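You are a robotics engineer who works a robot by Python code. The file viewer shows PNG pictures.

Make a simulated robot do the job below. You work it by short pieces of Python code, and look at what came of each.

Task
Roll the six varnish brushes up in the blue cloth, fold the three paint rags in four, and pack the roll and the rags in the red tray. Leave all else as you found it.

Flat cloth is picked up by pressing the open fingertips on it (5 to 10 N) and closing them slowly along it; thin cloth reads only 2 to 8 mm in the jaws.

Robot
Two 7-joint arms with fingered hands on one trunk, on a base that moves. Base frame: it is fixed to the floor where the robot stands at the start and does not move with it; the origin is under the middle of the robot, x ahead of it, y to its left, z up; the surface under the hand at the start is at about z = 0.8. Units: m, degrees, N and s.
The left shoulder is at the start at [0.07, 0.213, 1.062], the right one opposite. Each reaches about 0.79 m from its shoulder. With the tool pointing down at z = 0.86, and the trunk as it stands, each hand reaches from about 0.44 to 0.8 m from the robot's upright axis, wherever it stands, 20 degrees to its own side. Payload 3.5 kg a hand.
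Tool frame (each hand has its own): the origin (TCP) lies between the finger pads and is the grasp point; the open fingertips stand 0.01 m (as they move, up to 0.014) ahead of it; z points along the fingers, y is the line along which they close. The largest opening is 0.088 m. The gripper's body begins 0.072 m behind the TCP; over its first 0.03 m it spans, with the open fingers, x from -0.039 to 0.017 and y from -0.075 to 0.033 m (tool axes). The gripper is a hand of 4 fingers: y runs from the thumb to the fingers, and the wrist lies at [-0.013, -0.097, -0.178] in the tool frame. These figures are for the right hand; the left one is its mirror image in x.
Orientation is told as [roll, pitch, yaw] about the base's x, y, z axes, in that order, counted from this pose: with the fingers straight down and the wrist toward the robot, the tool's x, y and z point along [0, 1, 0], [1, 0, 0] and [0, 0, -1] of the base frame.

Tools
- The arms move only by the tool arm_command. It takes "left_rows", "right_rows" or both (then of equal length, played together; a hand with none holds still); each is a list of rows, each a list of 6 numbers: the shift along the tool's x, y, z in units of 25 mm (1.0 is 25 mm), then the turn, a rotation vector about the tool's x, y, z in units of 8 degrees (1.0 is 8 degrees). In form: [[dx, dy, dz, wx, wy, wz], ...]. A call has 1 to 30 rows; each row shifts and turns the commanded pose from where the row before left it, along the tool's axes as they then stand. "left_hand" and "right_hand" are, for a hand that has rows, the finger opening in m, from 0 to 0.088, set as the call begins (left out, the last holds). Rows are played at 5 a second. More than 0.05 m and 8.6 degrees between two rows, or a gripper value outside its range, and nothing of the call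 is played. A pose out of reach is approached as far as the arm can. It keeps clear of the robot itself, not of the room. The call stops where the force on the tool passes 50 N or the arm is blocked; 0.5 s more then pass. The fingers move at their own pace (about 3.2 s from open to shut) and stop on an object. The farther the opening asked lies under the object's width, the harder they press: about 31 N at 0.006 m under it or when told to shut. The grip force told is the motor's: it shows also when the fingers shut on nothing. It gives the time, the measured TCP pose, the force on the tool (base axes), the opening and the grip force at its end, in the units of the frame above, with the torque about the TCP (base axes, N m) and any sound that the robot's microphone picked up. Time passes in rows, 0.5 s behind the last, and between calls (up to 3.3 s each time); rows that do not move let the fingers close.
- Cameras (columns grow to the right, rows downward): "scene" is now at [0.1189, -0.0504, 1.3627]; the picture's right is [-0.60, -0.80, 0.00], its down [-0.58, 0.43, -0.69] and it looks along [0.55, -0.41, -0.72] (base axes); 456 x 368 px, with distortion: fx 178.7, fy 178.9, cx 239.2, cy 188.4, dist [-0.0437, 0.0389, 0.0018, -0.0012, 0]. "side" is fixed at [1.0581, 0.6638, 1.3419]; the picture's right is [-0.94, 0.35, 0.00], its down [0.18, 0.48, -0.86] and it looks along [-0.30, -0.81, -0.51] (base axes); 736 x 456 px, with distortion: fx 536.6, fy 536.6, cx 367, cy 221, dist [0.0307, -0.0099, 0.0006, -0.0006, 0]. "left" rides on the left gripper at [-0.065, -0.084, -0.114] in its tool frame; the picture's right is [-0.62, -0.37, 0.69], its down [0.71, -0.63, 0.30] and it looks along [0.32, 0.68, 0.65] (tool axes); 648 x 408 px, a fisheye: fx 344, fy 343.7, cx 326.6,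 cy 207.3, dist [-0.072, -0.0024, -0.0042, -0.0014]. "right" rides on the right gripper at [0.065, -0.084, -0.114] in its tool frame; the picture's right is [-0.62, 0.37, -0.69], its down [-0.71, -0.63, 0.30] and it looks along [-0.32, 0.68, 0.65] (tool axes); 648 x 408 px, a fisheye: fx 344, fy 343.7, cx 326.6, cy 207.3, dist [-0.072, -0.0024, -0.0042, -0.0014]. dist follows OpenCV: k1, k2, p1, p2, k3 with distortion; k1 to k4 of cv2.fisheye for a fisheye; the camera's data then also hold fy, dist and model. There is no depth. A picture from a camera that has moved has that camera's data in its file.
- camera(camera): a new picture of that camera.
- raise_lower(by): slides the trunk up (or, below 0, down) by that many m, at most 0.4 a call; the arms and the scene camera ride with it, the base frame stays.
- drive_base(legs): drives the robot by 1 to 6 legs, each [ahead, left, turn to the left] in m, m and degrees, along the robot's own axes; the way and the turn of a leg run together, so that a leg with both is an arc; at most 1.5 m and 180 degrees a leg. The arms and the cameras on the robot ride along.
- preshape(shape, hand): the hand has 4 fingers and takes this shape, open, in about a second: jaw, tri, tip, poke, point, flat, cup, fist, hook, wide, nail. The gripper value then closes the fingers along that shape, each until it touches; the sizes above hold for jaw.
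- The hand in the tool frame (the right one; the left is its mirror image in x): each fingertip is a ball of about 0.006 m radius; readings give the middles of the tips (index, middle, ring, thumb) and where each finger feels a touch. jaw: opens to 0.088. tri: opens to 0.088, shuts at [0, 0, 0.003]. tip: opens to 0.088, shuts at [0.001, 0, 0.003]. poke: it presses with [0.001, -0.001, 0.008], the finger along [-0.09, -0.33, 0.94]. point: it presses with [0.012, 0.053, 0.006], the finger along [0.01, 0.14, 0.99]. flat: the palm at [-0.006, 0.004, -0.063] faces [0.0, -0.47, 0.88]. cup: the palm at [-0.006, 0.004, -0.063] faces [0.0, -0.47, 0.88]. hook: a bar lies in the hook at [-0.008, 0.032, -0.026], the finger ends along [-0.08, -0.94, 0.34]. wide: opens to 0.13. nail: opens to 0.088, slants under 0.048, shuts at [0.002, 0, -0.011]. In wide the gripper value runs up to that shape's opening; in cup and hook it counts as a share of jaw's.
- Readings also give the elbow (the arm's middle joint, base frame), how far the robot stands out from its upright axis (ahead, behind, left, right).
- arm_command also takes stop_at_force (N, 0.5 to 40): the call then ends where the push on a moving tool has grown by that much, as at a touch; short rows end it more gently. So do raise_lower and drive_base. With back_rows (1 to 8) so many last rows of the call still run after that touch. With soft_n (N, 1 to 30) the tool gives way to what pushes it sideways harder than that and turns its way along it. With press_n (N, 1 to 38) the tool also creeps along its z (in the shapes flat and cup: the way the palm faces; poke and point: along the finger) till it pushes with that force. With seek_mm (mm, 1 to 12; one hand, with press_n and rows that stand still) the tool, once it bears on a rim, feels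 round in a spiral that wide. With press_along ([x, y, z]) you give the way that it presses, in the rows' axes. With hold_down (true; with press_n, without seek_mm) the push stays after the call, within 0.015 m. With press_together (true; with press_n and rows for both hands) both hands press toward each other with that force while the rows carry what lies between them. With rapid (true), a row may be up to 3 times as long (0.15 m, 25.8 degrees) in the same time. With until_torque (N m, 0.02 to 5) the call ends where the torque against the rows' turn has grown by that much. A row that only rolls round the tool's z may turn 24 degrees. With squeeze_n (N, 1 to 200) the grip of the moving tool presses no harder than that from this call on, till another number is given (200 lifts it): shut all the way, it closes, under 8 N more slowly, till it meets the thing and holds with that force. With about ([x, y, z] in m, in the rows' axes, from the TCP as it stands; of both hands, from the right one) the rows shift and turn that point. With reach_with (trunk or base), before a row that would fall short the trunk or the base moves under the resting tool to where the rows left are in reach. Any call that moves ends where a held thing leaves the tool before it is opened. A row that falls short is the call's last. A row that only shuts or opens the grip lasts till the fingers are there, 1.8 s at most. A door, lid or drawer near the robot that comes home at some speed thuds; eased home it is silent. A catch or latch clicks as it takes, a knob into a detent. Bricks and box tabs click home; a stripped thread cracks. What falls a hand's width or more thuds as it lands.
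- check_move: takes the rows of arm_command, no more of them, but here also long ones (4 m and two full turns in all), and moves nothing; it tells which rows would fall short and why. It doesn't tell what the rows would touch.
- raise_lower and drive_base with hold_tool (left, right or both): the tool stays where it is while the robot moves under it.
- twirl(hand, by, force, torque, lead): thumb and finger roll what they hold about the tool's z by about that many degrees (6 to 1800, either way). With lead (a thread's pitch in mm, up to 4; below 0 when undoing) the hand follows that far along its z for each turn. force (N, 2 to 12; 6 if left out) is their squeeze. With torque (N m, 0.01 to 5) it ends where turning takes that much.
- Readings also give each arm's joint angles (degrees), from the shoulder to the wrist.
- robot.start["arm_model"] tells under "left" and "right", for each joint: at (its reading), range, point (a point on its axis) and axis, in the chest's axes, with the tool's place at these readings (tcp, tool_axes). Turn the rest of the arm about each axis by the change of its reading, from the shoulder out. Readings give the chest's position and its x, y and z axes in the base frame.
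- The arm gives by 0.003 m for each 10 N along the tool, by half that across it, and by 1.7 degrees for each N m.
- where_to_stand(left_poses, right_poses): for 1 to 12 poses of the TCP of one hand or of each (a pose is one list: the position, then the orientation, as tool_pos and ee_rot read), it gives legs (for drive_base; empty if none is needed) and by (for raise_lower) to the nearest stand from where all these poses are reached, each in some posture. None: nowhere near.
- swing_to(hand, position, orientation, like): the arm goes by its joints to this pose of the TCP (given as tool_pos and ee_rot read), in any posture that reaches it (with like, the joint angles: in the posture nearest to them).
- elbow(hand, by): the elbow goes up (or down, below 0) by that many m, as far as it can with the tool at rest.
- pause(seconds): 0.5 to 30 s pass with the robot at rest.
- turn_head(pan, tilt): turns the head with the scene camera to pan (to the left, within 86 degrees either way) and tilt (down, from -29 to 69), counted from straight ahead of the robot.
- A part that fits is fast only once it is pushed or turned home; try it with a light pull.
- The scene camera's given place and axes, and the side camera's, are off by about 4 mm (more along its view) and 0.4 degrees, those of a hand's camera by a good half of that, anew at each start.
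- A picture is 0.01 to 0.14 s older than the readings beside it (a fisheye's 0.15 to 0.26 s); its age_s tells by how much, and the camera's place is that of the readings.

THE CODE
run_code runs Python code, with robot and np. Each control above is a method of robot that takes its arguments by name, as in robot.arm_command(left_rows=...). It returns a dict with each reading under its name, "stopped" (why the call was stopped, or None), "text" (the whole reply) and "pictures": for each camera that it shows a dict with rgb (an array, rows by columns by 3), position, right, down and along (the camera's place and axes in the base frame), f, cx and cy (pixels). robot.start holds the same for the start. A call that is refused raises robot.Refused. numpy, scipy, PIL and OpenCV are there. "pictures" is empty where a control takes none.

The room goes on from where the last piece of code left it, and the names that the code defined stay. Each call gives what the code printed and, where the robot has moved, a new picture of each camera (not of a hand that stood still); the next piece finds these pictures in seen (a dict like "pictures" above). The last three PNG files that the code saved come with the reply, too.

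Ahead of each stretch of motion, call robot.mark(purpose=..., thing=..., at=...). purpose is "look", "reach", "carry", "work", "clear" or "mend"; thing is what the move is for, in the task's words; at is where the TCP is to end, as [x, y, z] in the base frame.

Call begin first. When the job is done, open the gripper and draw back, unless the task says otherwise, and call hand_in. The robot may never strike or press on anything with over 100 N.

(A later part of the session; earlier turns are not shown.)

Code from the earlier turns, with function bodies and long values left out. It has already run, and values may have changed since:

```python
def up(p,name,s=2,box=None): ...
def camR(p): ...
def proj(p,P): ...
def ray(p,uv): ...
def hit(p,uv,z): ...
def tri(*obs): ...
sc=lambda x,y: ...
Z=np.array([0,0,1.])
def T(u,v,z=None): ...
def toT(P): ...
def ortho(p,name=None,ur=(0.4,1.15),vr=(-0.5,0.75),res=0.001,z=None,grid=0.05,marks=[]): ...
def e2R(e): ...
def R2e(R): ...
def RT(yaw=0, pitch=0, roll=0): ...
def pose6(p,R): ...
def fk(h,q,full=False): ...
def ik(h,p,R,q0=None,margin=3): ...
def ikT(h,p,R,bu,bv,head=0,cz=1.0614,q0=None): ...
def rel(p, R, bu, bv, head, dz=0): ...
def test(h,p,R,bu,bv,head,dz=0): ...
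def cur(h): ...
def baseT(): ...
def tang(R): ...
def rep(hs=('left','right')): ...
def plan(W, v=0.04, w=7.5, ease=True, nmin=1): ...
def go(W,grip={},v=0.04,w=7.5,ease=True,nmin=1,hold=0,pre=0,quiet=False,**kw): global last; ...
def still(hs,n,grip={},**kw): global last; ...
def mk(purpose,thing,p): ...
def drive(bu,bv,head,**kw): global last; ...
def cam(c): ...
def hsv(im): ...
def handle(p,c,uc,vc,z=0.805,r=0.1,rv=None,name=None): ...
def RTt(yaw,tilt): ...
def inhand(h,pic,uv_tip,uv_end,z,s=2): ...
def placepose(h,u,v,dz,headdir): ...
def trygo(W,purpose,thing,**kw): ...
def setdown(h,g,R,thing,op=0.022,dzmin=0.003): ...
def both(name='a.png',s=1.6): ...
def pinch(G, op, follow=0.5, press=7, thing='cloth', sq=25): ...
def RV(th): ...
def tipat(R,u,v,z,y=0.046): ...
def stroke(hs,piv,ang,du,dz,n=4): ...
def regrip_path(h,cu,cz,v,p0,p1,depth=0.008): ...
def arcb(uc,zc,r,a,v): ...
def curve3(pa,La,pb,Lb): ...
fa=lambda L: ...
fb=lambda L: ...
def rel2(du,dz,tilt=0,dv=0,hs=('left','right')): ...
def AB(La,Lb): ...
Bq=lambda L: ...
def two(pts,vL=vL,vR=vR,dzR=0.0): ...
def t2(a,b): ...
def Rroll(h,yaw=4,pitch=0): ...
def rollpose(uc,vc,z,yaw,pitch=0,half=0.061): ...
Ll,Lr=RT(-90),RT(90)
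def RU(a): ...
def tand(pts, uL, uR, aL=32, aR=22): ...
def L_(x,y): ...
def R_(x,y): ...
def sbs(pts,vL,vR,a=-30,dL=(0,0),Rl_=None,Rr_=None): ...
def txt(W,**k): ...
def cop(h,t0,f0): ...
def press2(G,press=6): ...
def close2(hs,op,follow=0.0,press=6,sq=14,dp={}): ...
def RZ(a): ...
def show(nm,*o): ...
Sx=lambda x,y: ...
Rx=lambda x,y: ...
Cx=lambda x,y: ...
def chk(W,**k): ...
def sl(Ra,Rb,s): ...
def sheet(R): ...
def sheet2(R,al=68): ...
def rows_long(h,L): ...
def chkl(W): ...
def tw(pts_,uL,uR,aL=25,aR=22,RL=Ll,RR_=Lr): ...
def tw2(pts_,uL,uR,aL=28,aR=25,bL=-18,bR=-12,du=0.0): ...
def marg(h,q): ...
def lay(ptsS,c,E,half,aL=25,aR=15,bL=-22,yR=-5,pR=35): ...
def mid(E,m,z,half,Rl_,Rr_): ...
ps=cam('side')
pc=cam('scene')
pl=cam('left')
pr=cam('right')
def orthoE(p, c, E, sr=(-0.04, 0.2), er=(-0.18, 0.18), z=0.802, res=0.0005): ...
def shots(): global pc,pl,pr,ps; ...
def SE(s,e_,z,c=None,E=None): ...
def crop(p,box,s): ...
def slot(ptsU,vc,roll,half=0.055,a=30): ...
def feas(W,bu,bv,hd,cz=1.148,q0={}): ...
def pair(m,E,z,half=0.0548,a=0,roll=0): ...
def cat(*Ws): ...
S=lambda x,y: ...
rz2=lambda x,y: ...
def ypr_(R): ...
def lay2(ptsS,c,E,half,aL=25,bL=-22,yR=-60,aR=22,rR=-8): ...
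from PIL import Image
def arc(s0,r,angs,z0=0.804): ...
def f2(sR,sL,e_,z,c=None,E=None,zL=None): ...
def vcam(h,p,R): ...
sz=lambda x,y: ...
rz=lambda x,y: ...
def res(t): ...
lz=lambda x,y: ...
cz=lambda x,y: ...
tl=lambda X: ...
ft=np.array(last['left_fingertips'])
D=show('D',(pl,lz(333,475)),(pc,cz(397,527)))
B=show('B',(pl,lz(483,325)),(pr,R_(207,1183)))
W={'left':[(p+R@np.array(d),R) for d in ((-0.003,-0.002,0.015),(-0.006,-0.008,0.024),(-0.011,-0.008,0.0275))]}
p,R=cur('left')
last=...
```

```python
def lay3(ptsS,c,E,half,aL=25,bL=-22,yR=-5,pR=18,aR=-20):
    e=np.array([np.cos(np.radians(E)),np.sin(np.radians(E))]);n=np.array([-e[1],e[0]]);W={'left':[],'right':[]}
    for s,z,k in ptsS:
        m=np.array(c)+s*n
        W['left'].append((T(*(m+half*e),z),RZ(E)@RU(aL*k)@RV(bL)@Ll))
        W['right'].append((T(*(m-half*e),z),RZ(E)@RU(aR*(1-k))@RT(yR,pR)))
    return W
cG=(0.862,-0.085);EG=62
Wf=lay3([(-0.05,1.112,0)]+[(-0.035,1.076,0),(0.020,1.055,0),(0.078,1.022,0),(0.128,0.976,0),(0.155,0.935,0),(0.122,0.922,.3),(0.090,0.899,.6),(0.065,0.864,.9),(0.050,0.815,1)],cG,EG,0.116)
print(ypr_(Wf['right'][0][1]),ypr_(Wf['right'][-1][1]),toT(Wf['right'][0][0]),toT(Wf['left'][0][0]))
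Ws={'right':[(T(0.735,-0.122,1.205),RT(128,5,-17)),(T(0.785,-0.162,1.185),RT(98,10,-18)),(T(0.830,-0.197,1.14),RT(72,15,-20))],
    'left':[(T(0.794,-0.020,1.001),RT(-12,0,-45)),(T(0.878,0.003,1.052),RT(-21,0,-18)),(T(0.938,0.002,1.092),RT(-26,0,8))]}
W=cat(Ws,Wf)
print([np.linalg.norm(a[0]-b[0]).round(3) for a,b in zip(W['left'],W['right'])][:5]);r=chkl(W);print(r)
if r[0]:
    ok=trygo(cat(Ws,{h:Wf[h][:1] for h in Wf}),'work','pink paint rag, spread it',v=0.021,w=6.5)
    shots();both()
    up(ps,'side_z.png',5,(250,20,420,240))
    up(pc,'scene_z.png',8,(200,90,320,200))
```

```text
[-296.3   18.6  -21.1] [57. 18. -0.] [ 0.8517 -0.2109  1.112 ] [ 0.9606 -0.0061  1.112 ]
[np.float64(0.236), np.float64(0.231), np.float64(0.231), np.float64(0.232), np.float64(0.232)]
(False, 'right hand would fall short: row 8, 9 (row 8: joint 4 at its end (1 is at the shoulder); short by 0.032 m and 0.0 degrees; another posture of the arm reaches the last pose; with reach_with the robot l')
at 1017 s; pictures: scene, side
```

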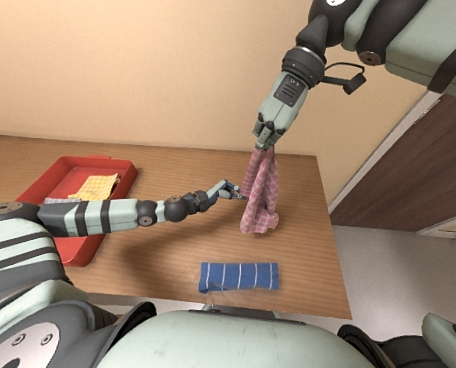

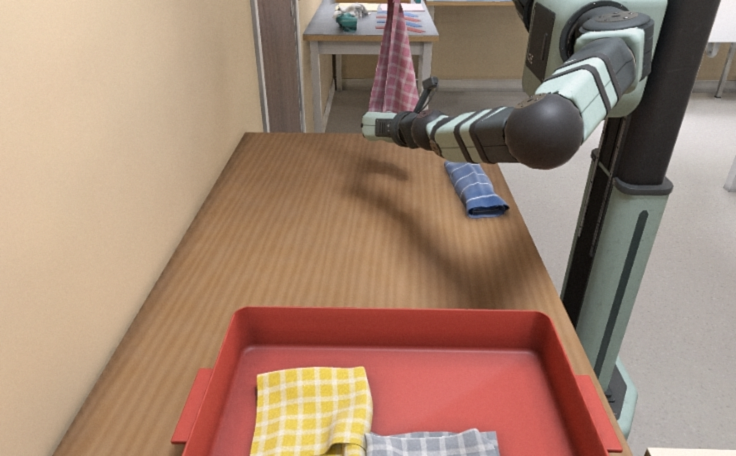

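```python
def lay3(ptsS,c,E,half,aL=25,bL=-22,yR=-5,pR=15):
    e=np.array([np.cos(np.radians(E)),np.sin(np.radians(E))]);n=np.array([-e[1],e[0]]);W={'left':[],'right':[]}
    for s,z,k,aR in ptsS:
        m=np.array(c)+s*n
        W['left'].append((T(*(m+half*e),z),RZ(E)@RU(aL*k)@RV(bL)@Ll))
        W['right'].append((T(*(m-half*e),z),RZ(E)@RU(aR)@RT(yR,pR)))
    return W
Wf=lay3([(-0.05,1.112,0,-20),(-0.035,1.076,0,-20),(0.020,1.055,0,-18),(0.078,1.022,0,-10),(0.128,0.976,0,0),(0.16,0.935,0,4),(0.122,0.922,.3,3),(0.090,0.899,.6,2),(0.065,0.864,.9,0),(0.050,0.815,1,0)],cG,EG,0.116)
W=cat(Ws,Wf);r=chkl(W);print(r)
if r[0]:
    ok=trygo(cat(Ws,{h:Wf[h][:1] for h in Wf}),'work','pink paint rag, spread it',v=0.021,w=6.5)
    shots();both()
    up(ps,'side_z.png',5,(250,20,420,240))
    up(pc,'scene_z.png',8,(200,90,320,200))
```

```text
(True, '')
R t 1021.5 uvz [ 0.8528 -0.2105  1.1133] ypr [ 62.7  16.1 -21.1] F [0.8, 1.4, -0.9] gap 0.0 grip 13.9 q [152, 39, 31, 111, 8, -10, -77] {}
L t 1021.5 uvz [ 0.9613 -0.0065  1.1117] ypr [-27.9  -0.1  22.1] F [-1.2, -1.4, -0.3] gap 0.0 grip 13.9 q [128, 3, 55, 61, 56, -13, -62] {}
at 1023 s; pictures: scene, right, left, side, a.png, side_z.png, scene_z.png
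```

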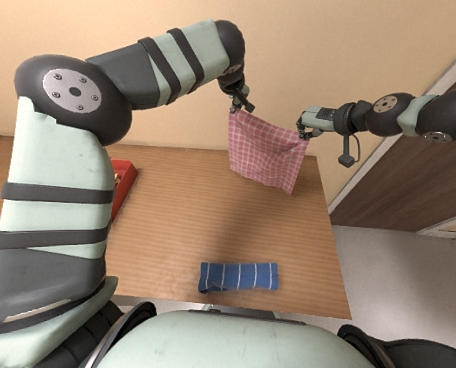

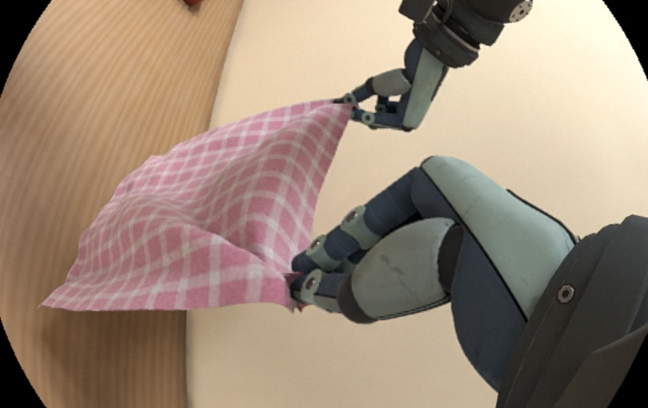

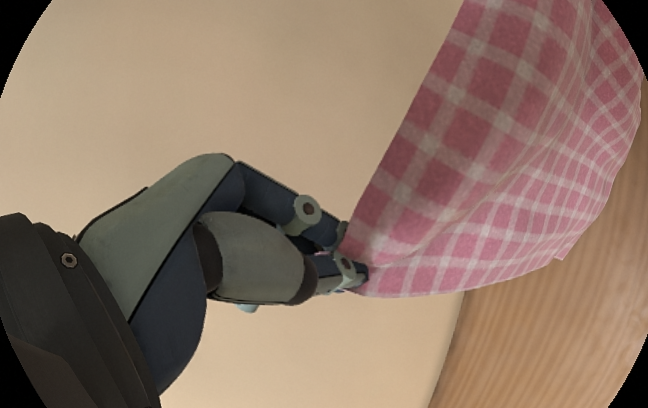

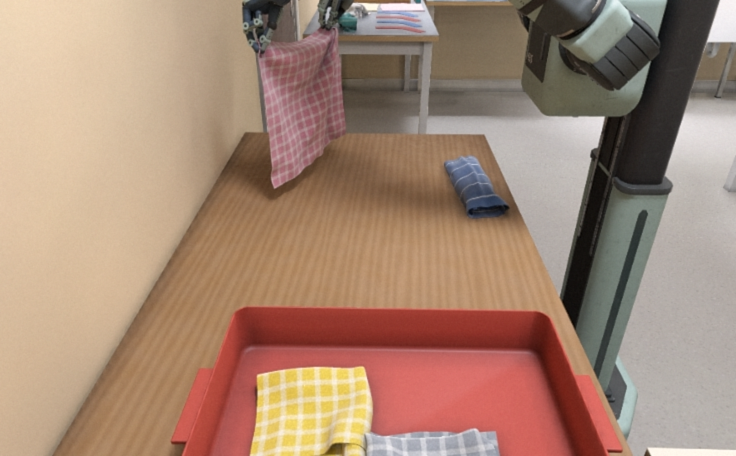

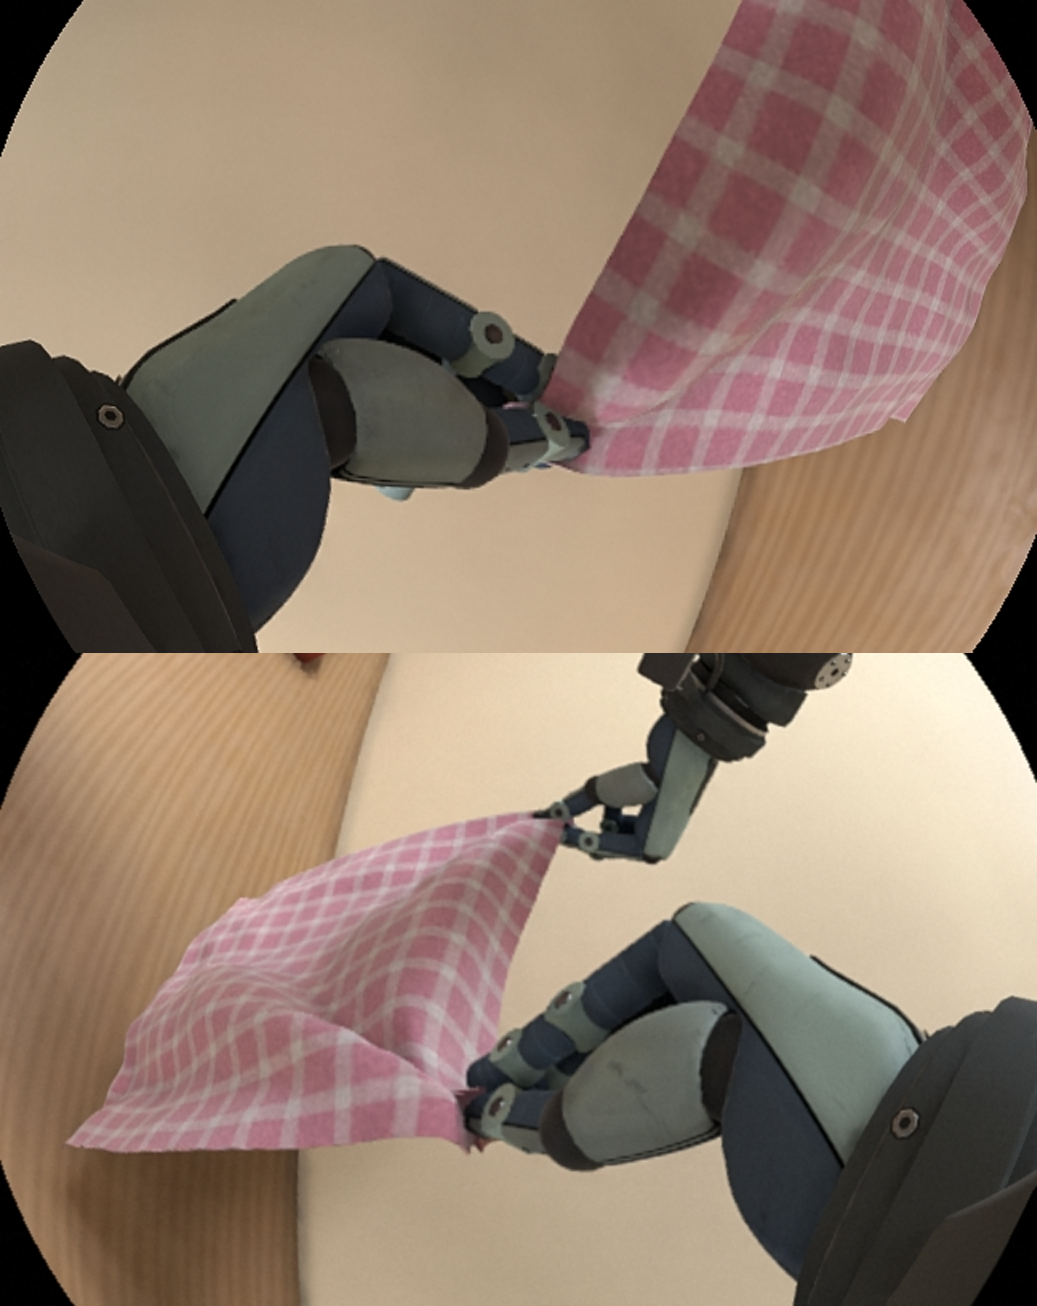

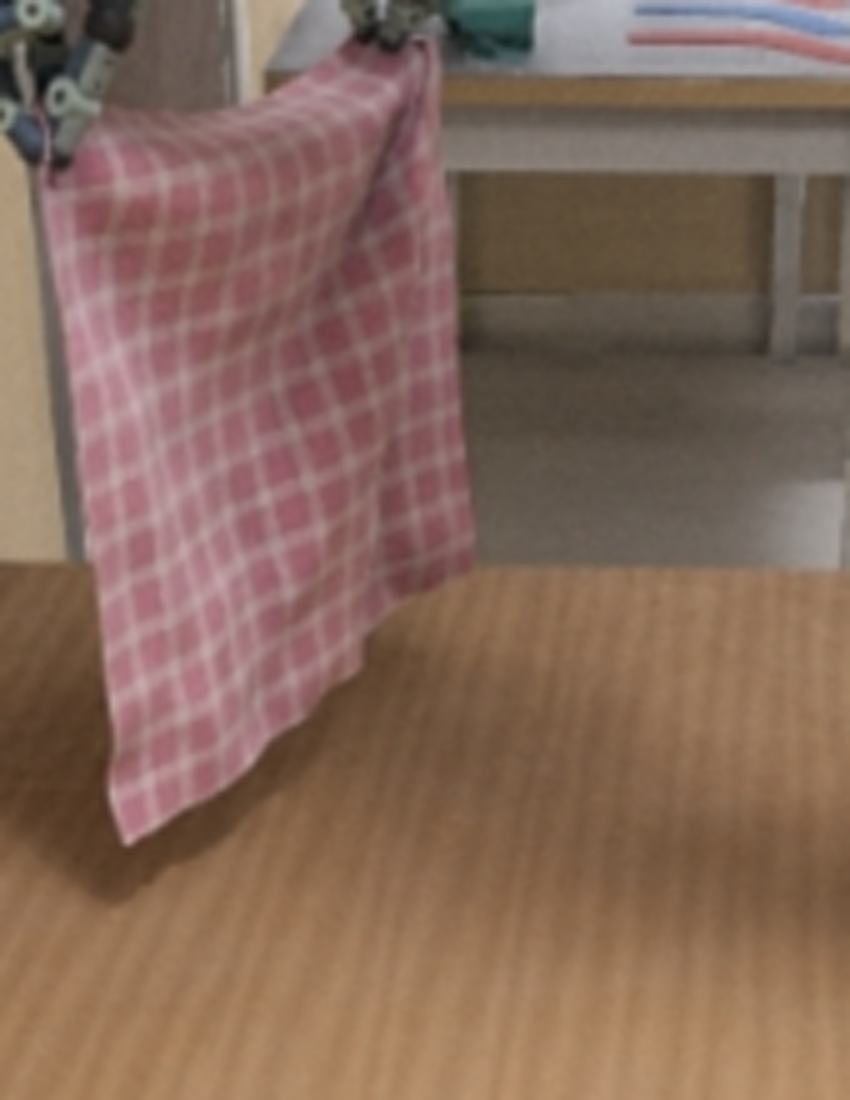

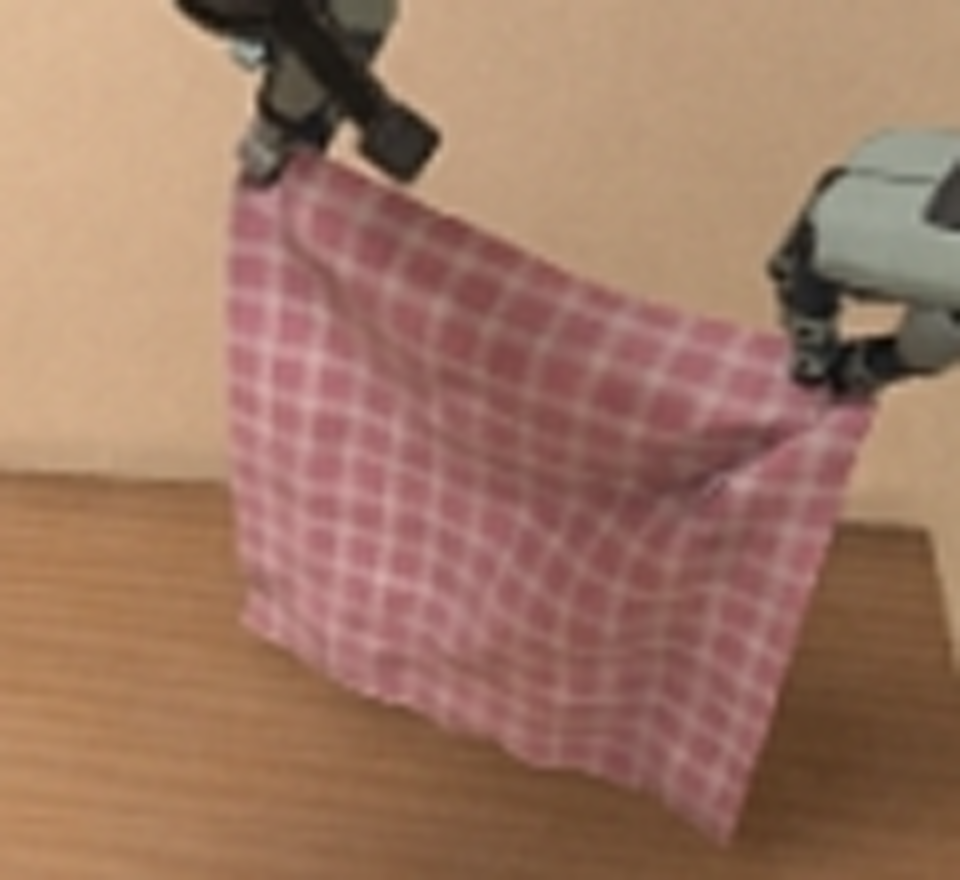

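```python
sz=lambda x,y:(250+x/5,20+y/5);cz=lambda x,y:(200+x/8,90+y/8)
BL=show('BL',(ps,sz(128,848)),(pc,cz(240,622)),(pl,L_(905,422)))
BR=show('BR',(ps,sz(475,568)),(pc,cz(728,845)),(pr,R_(66,1143)))
def toSE(X,c=None,E=None):
    c=cG if c is None else c;E=EG if E is None else E
    q=toT(X);e=np.array([np.cos(np.radians(E)),np.sin(np.radians(E))]);n=np.array([-e[1],e[0]]);d=q[:2]-np.array(c)
    return np.array([d@n,d@e,q[2]]).round(4)
print(toSE(BL),toSE(BR),np.linalg.norm(BL-BR))
b=curve3(pc,[cz(*q) for q in [(300,655),(350,692),(430,720),(500,745),(540,768),(600,775),(660,800)]],ps,[sz(*q) for q in [(128,848),(200,805),(245,775),(275,735),(320,700),(360,668),(365,635),(400,600),(475,568)]])
for q in b: print(toSE(T(*q[:3])),q[3].round(4))
t=curve3(pc,[cz(*q) for q in [(330,160),(450,218),(560,270),(680,315),(790,340)]],ps,[sz(*q) for q in [(90,108),(170,113),(240,103),(300,78),(350,42)]])
for q in t: print('top',toSE(T(*q[:3])),q[3].round(4))
```

```text
BL [0.9518 0.0176 0.8337] [0.0012 0.0036 0.0036]
BR [ 0.8223 -0.2365  0.8574] [0.0013 0.009  0.0081]
[-0.0312  0.1327  0.8337] [-0.036  -0.1524  0.8574] 0.28613629203076724
[-0.0364  0.092   0.8283] 0.0002
[0.0177 0.0268 0.8965] 0.0
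[-0.0064 -0.0057  0.8712] 0.0
[ 0.0023 -0.0478  0.8914] 0.0001
[ 0.0029 -0.0697  0.8897] 0.0001
[-0.0194 -0.0926  0.8749] 0.0004
[-0.0296 -0.1219  0.8654] 0.0002
top [-0.0523  0.0851  1.1185] 0.0002
top [-0.0609  0.0346  1.1065] 0.0
top [-0.0622 -0.0139  1.1008] 0.0
top [-0.0414 -0.0703  1.1172] 0.0005
top [-0.0645 -0.1057  1.1081] 0.0017
at 1023 s; pictures: none, as the robot has not moved
```

```python
def dz(W,dR):
    dR=np.broadcast_to(dR,(len(W['right']),))
    return {'left':W['left'],'right':[(p+d*Z,R) for (p,R),d in zip(W['right'],dR)]}
W=dz(lay3([(-0.056,1.084,0,-20)],cG,EG,0.1185),-0.012)
ok=trygo(W,'work','pink paint rag, first fold',v=0.008,hold=2)
shots()
up(ps,'side_z.png',7,(255,110,375,220))
up(pc,'scene_z.png',10,(215,140,315,210))
both()
```

```text
L t 1025.2 uvz [ 0.9667 -0.0072  1.0839] ypr [-27.9  -0.   22.1] F [-1.7, -1.8, -0.2] gap 0.0 grip 14.4 q [126, 3, 55, 62, 54, -10, -61] {}
R t 1025.2 uvz [ 0.8554 -0.2161  1.0717] ypr [ 62.6  15.9 -20.5] F [1.3, 2.1, -0.7] gap 0.0 grip 14.1 q [147, 40, 29, 112, 5, -6, -80] {}
at 1025 s; pictures: scene, right, left, side, side_z.png, scene_z.png, a.png
```

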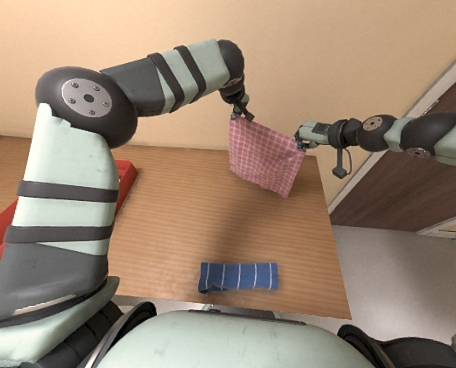

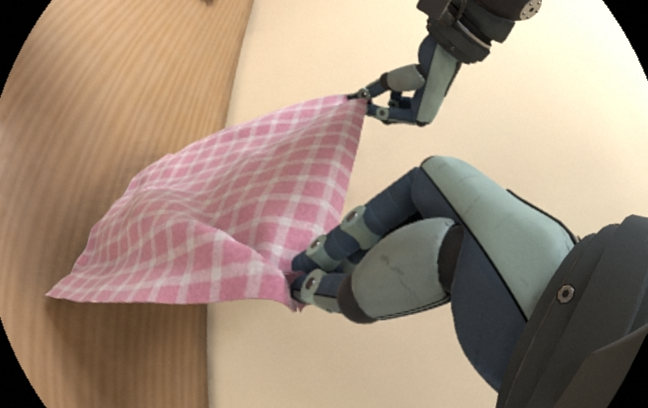

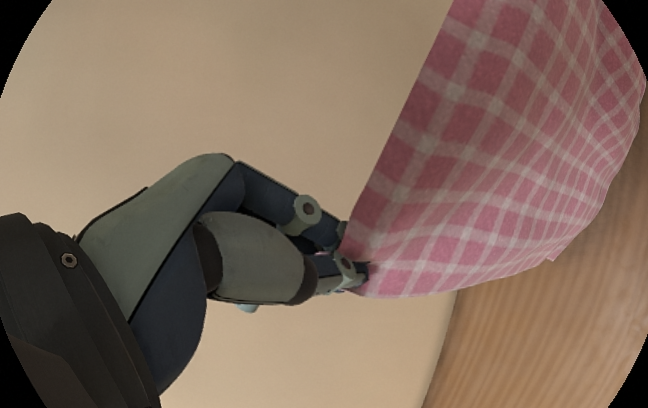

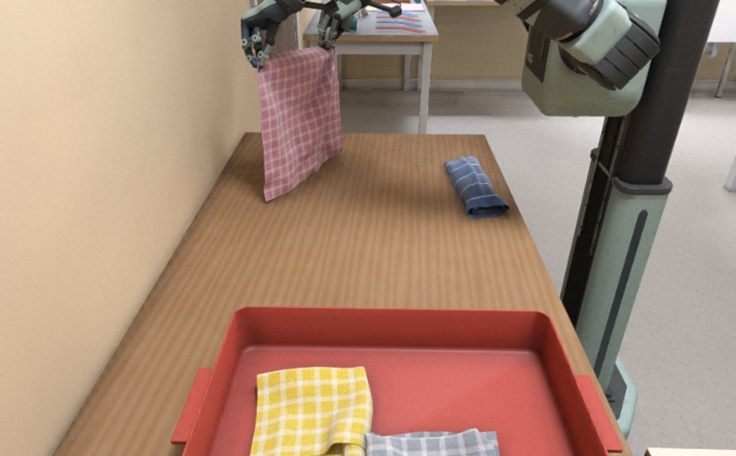

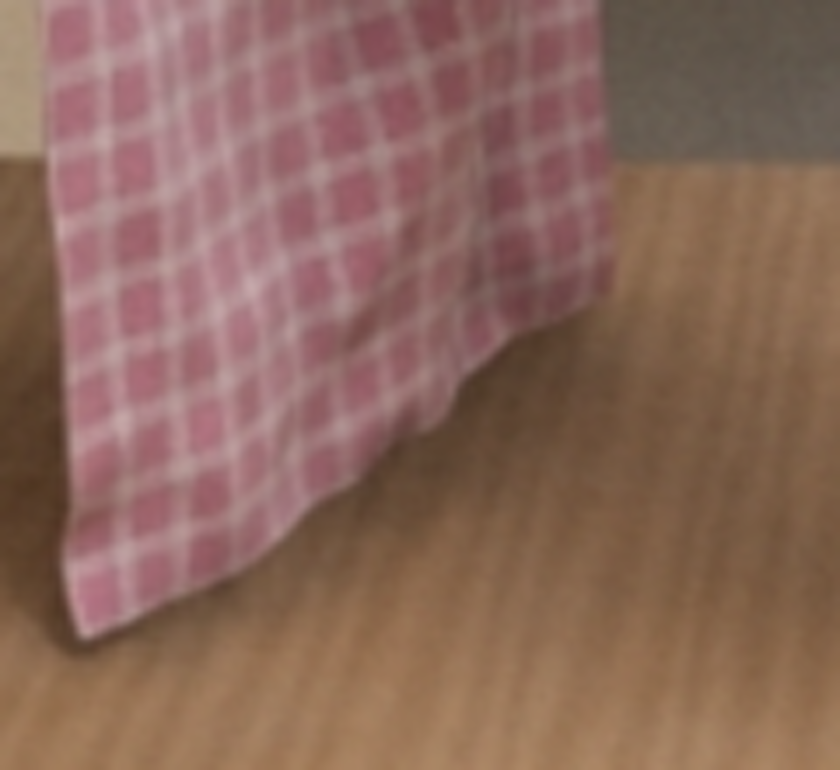

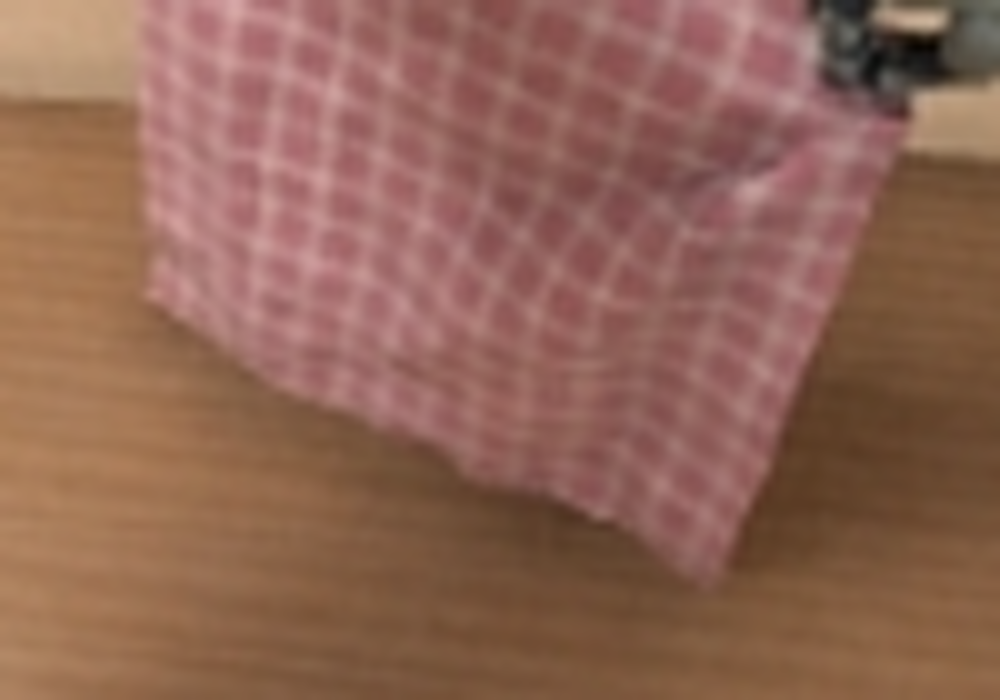

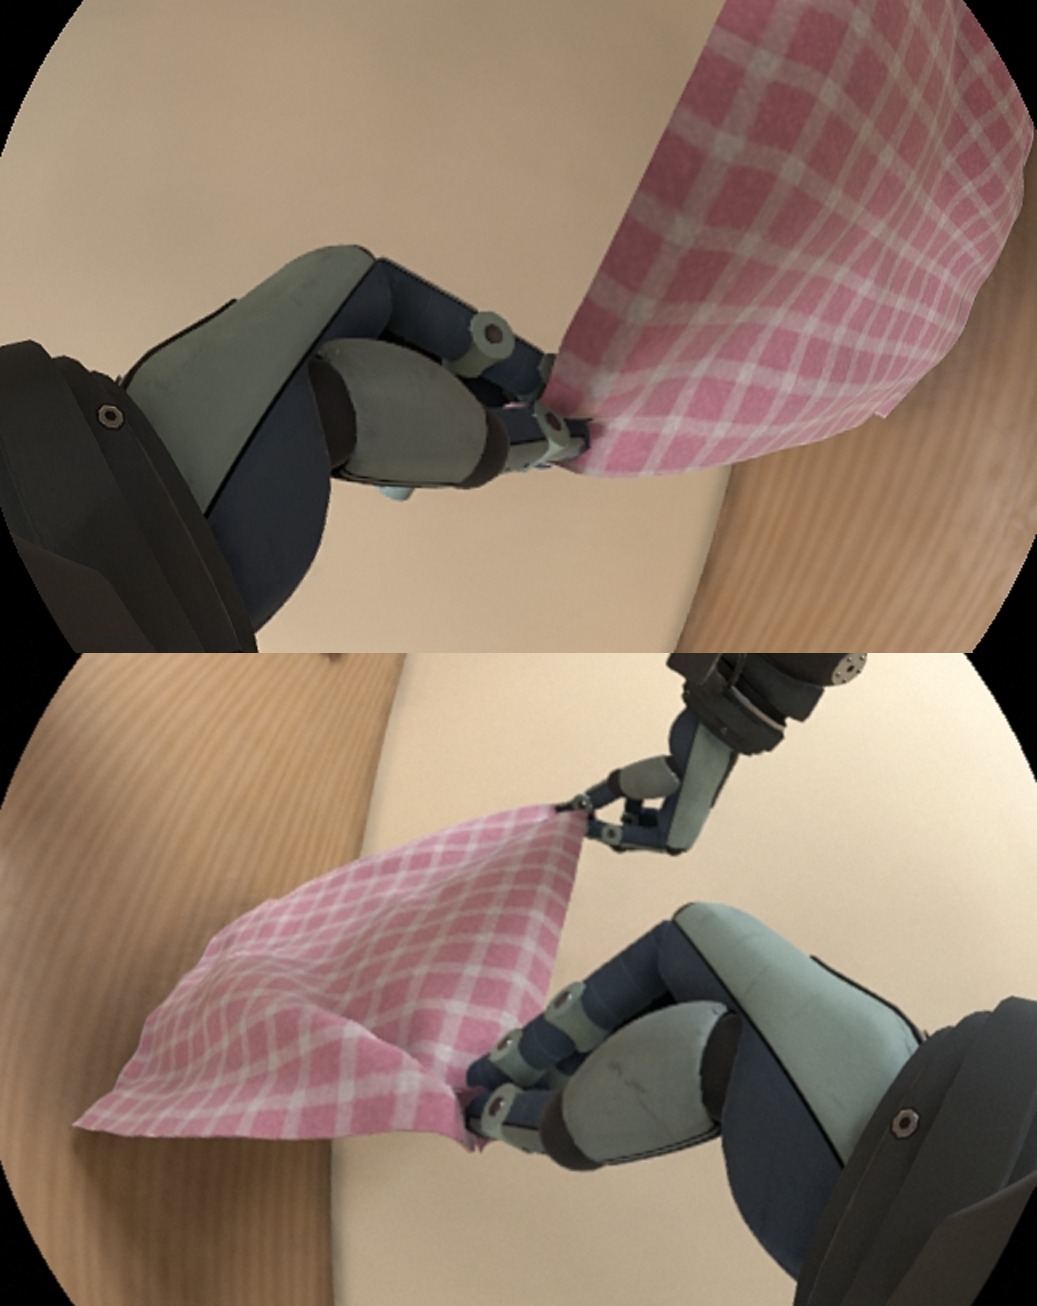

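```python
W=dz(lay3([(-0.014,1.078,0,-20),(0.028,1.063,0,-18),(0.068,1.038,0,-12),(0.108,0.998,0,-4),(0.140,0.958,0,2),(0.150,0.938,0,4)],cG,EG,0.118),[-0.015,-0.016,-0.015,-0.013,-0.011,-0.010])
ok=trygo(W,'work','pink paint rag, first fold',v=0.015)
shots();both()
ims=[orthoE(p,cG,EG,sr=(-0.07,0.17),er=(-0.19,0.17)) for p in (pl,pr,ps)]
Image.fromarray(np.hstack(ims)).save('o.png')
up(ps,'side_z.png',6,(260,100,420,220))
```

```text
L t 1030.0 uvz [0.7858 0.0914 0.9385] ypr [-28.4  -0.1  22. ] F [-1.6, -1.7, -0.3] gap 0.0 grip 14.1 q [127, 34, 50, 128, 55, 28, -39] {}
R t 1030.0 uvz [ 0.6739 -0.1173  0.9284] ypr [55.8 14.4  3.9] F [1.6, 2.2, -0.4] gap 0.0 grip 13.4 q [128, 37, 31, 140, -3, 22, -71] {}
at 1030 s; pictures: scene, right, left, side, a.png, o.png, side_z.png
```

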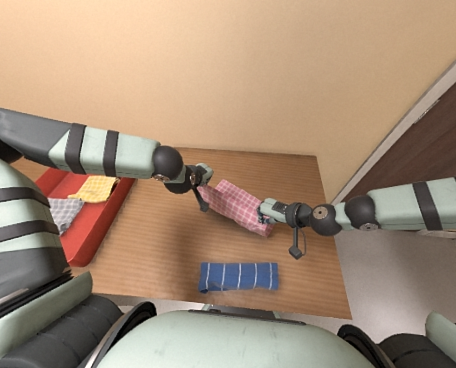

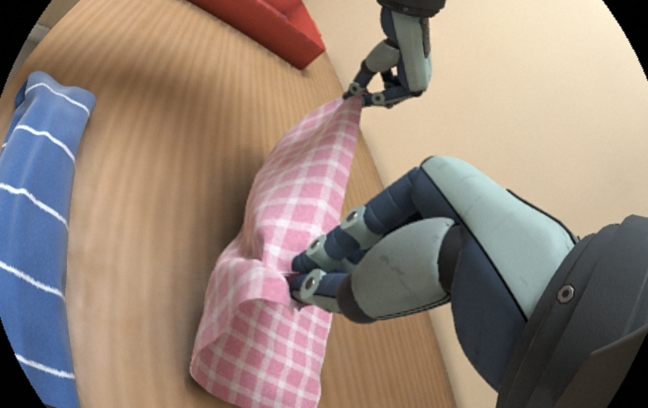

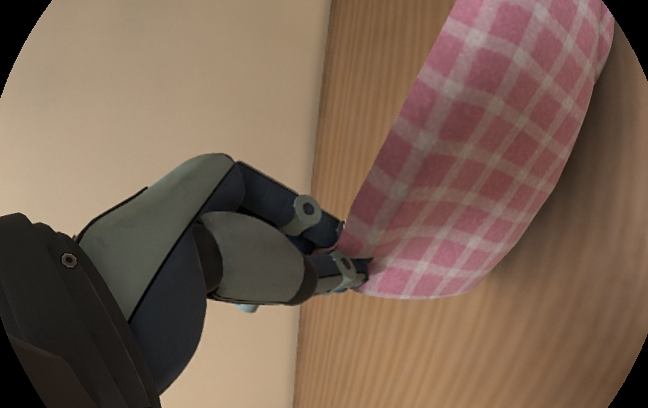

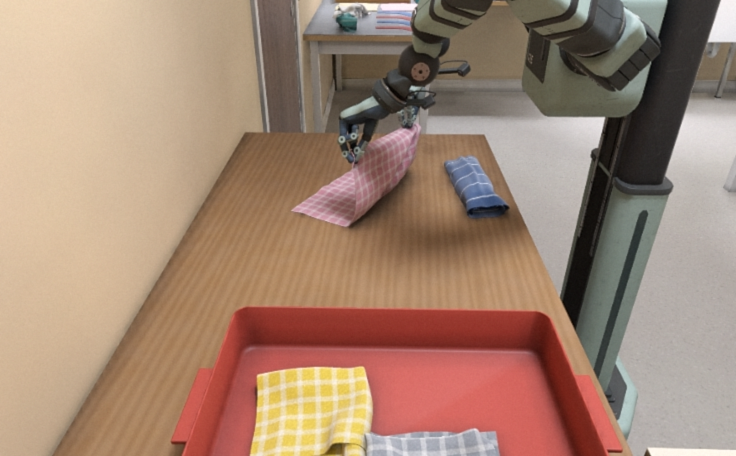

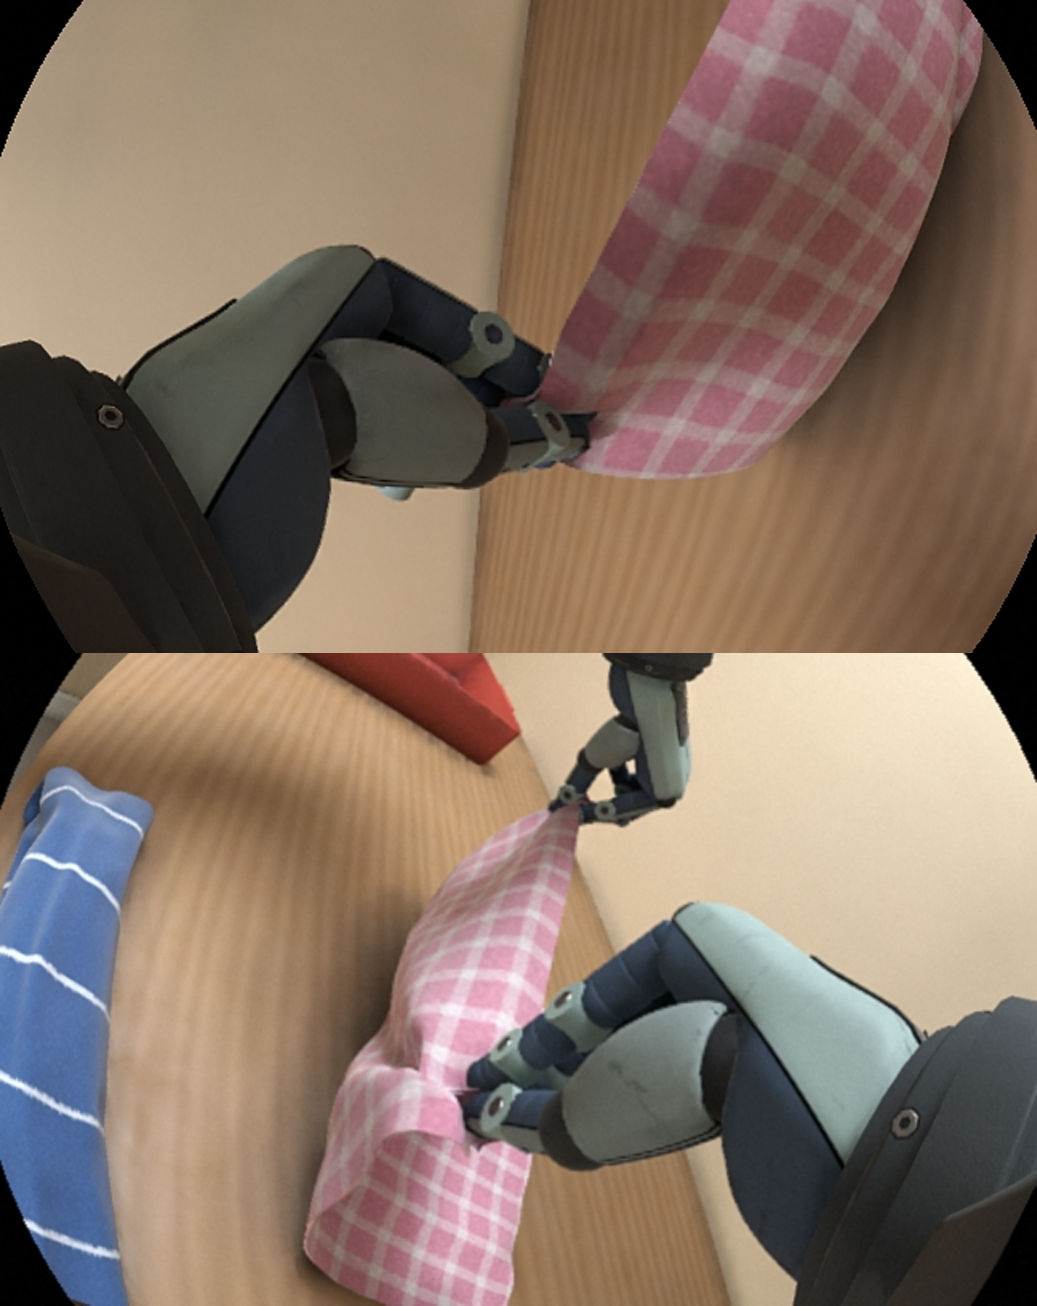

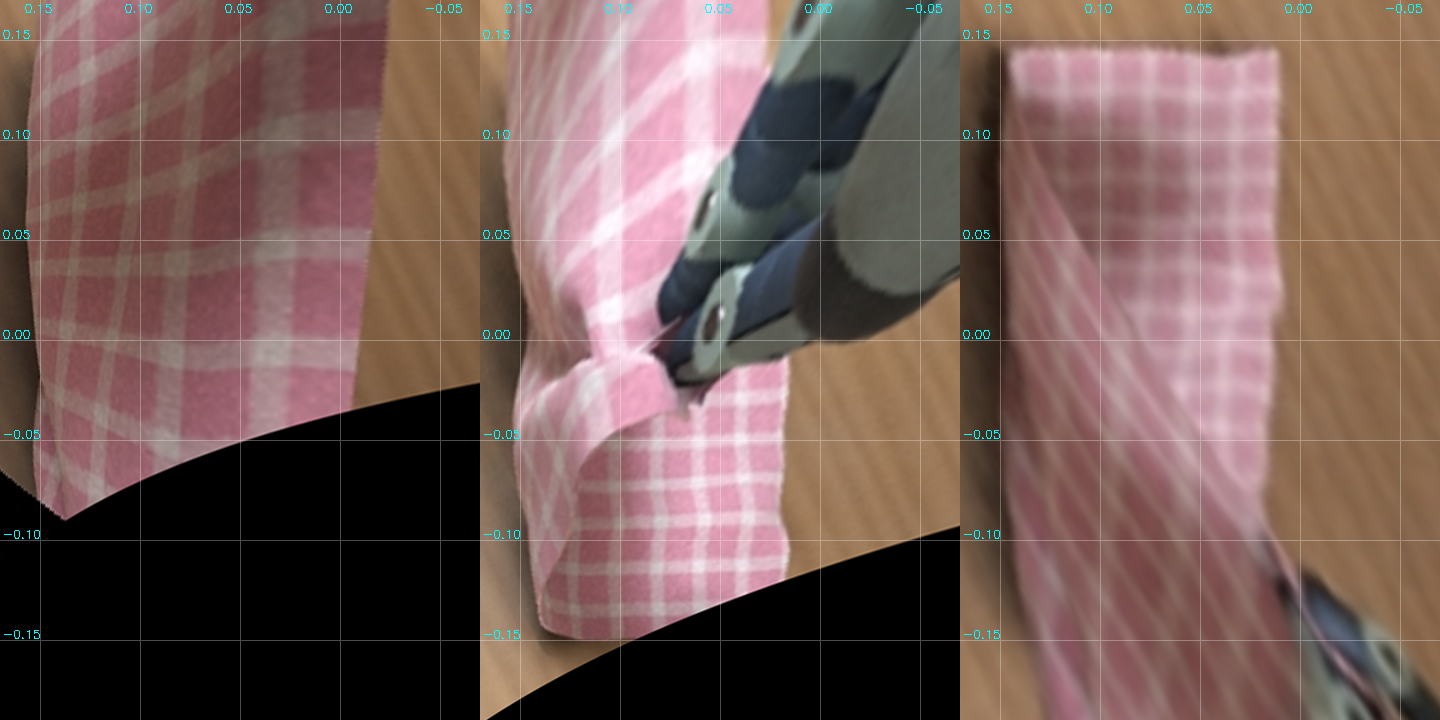

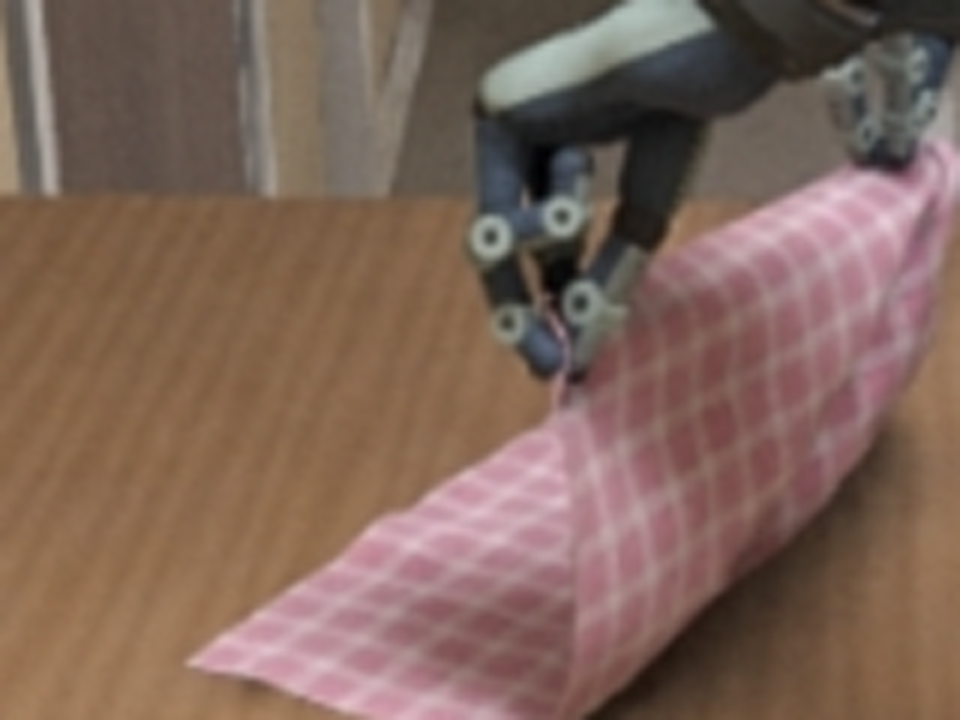

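```python
def lay4(pts,c,E,aL=25,bL=-22,yR=-3):
    W={'left':[],'right':[]}
    for s,z,k,aR,pR,dR,eL,eR in pts:
        W['left'].append((SE(s,eL,z,c,E),RZ(E)@RU(aL*k)@RV(bL)@Ll))
        W['right'].append((SE(s,eR,z+dR,c,E),RZ(E)@RU(aR)@RT(yR,pR)))
    return W
P=[(0.170,0.932,0.1,8,10,-0.009,0.121,-0.115),(0.152,0.930,0.3,6,8,-0.008,0.123,-0.113),(0.124,0.922,.5,4,5,-0.008,0.124,-0.112),(0.092,0.899,.7,2,2,-0.008,0.125,-0.111),(0.067,0.864,.9,0,-2,-0.008,0.125,-0.111),(0.055,0.838,1,0,-5,-0.008,0.125,-0.111),(0.052,0.826,1,0,-5,-0.010,0.125,-0.107)]
W=lay4(P,cG,EG);print(chkl(W))
ok=trygo(W,'work','pink paint rag, first fold',v=0.013)
shots();both()
ims=[orthoE(p,cG,EG,sr=(-0.04,0.19),z=0.804) for p in (pl,pr,ps)]
Image.fromarray(np.hstack(ims)).save('o.png')
up(ps,'side_z.png',6,(270,120,430,240))
```

```text
(True, '')
L t 1034.0 uvz [0.8759 0.0489 0.8264] ypr [-28.  -25.   22.1] F [-1.6, -1.6, -0.6] gap 0.0 grip 13.8 q [104, 4, 45, 71, 54, -4, -59] {}
R t 1034.0 uvz [ 0.7666 -0.1562  0.8148] ypr [59.2 -4.8  0.2] F [0.8, 1.9, -0.1] gap 0.0 grip 14.0 q [114, 20, 29, 108, 4, 3, -69] {}
at 1034 s; pictures: scene, right, left, side, a.png, o.png, side_z.png
```

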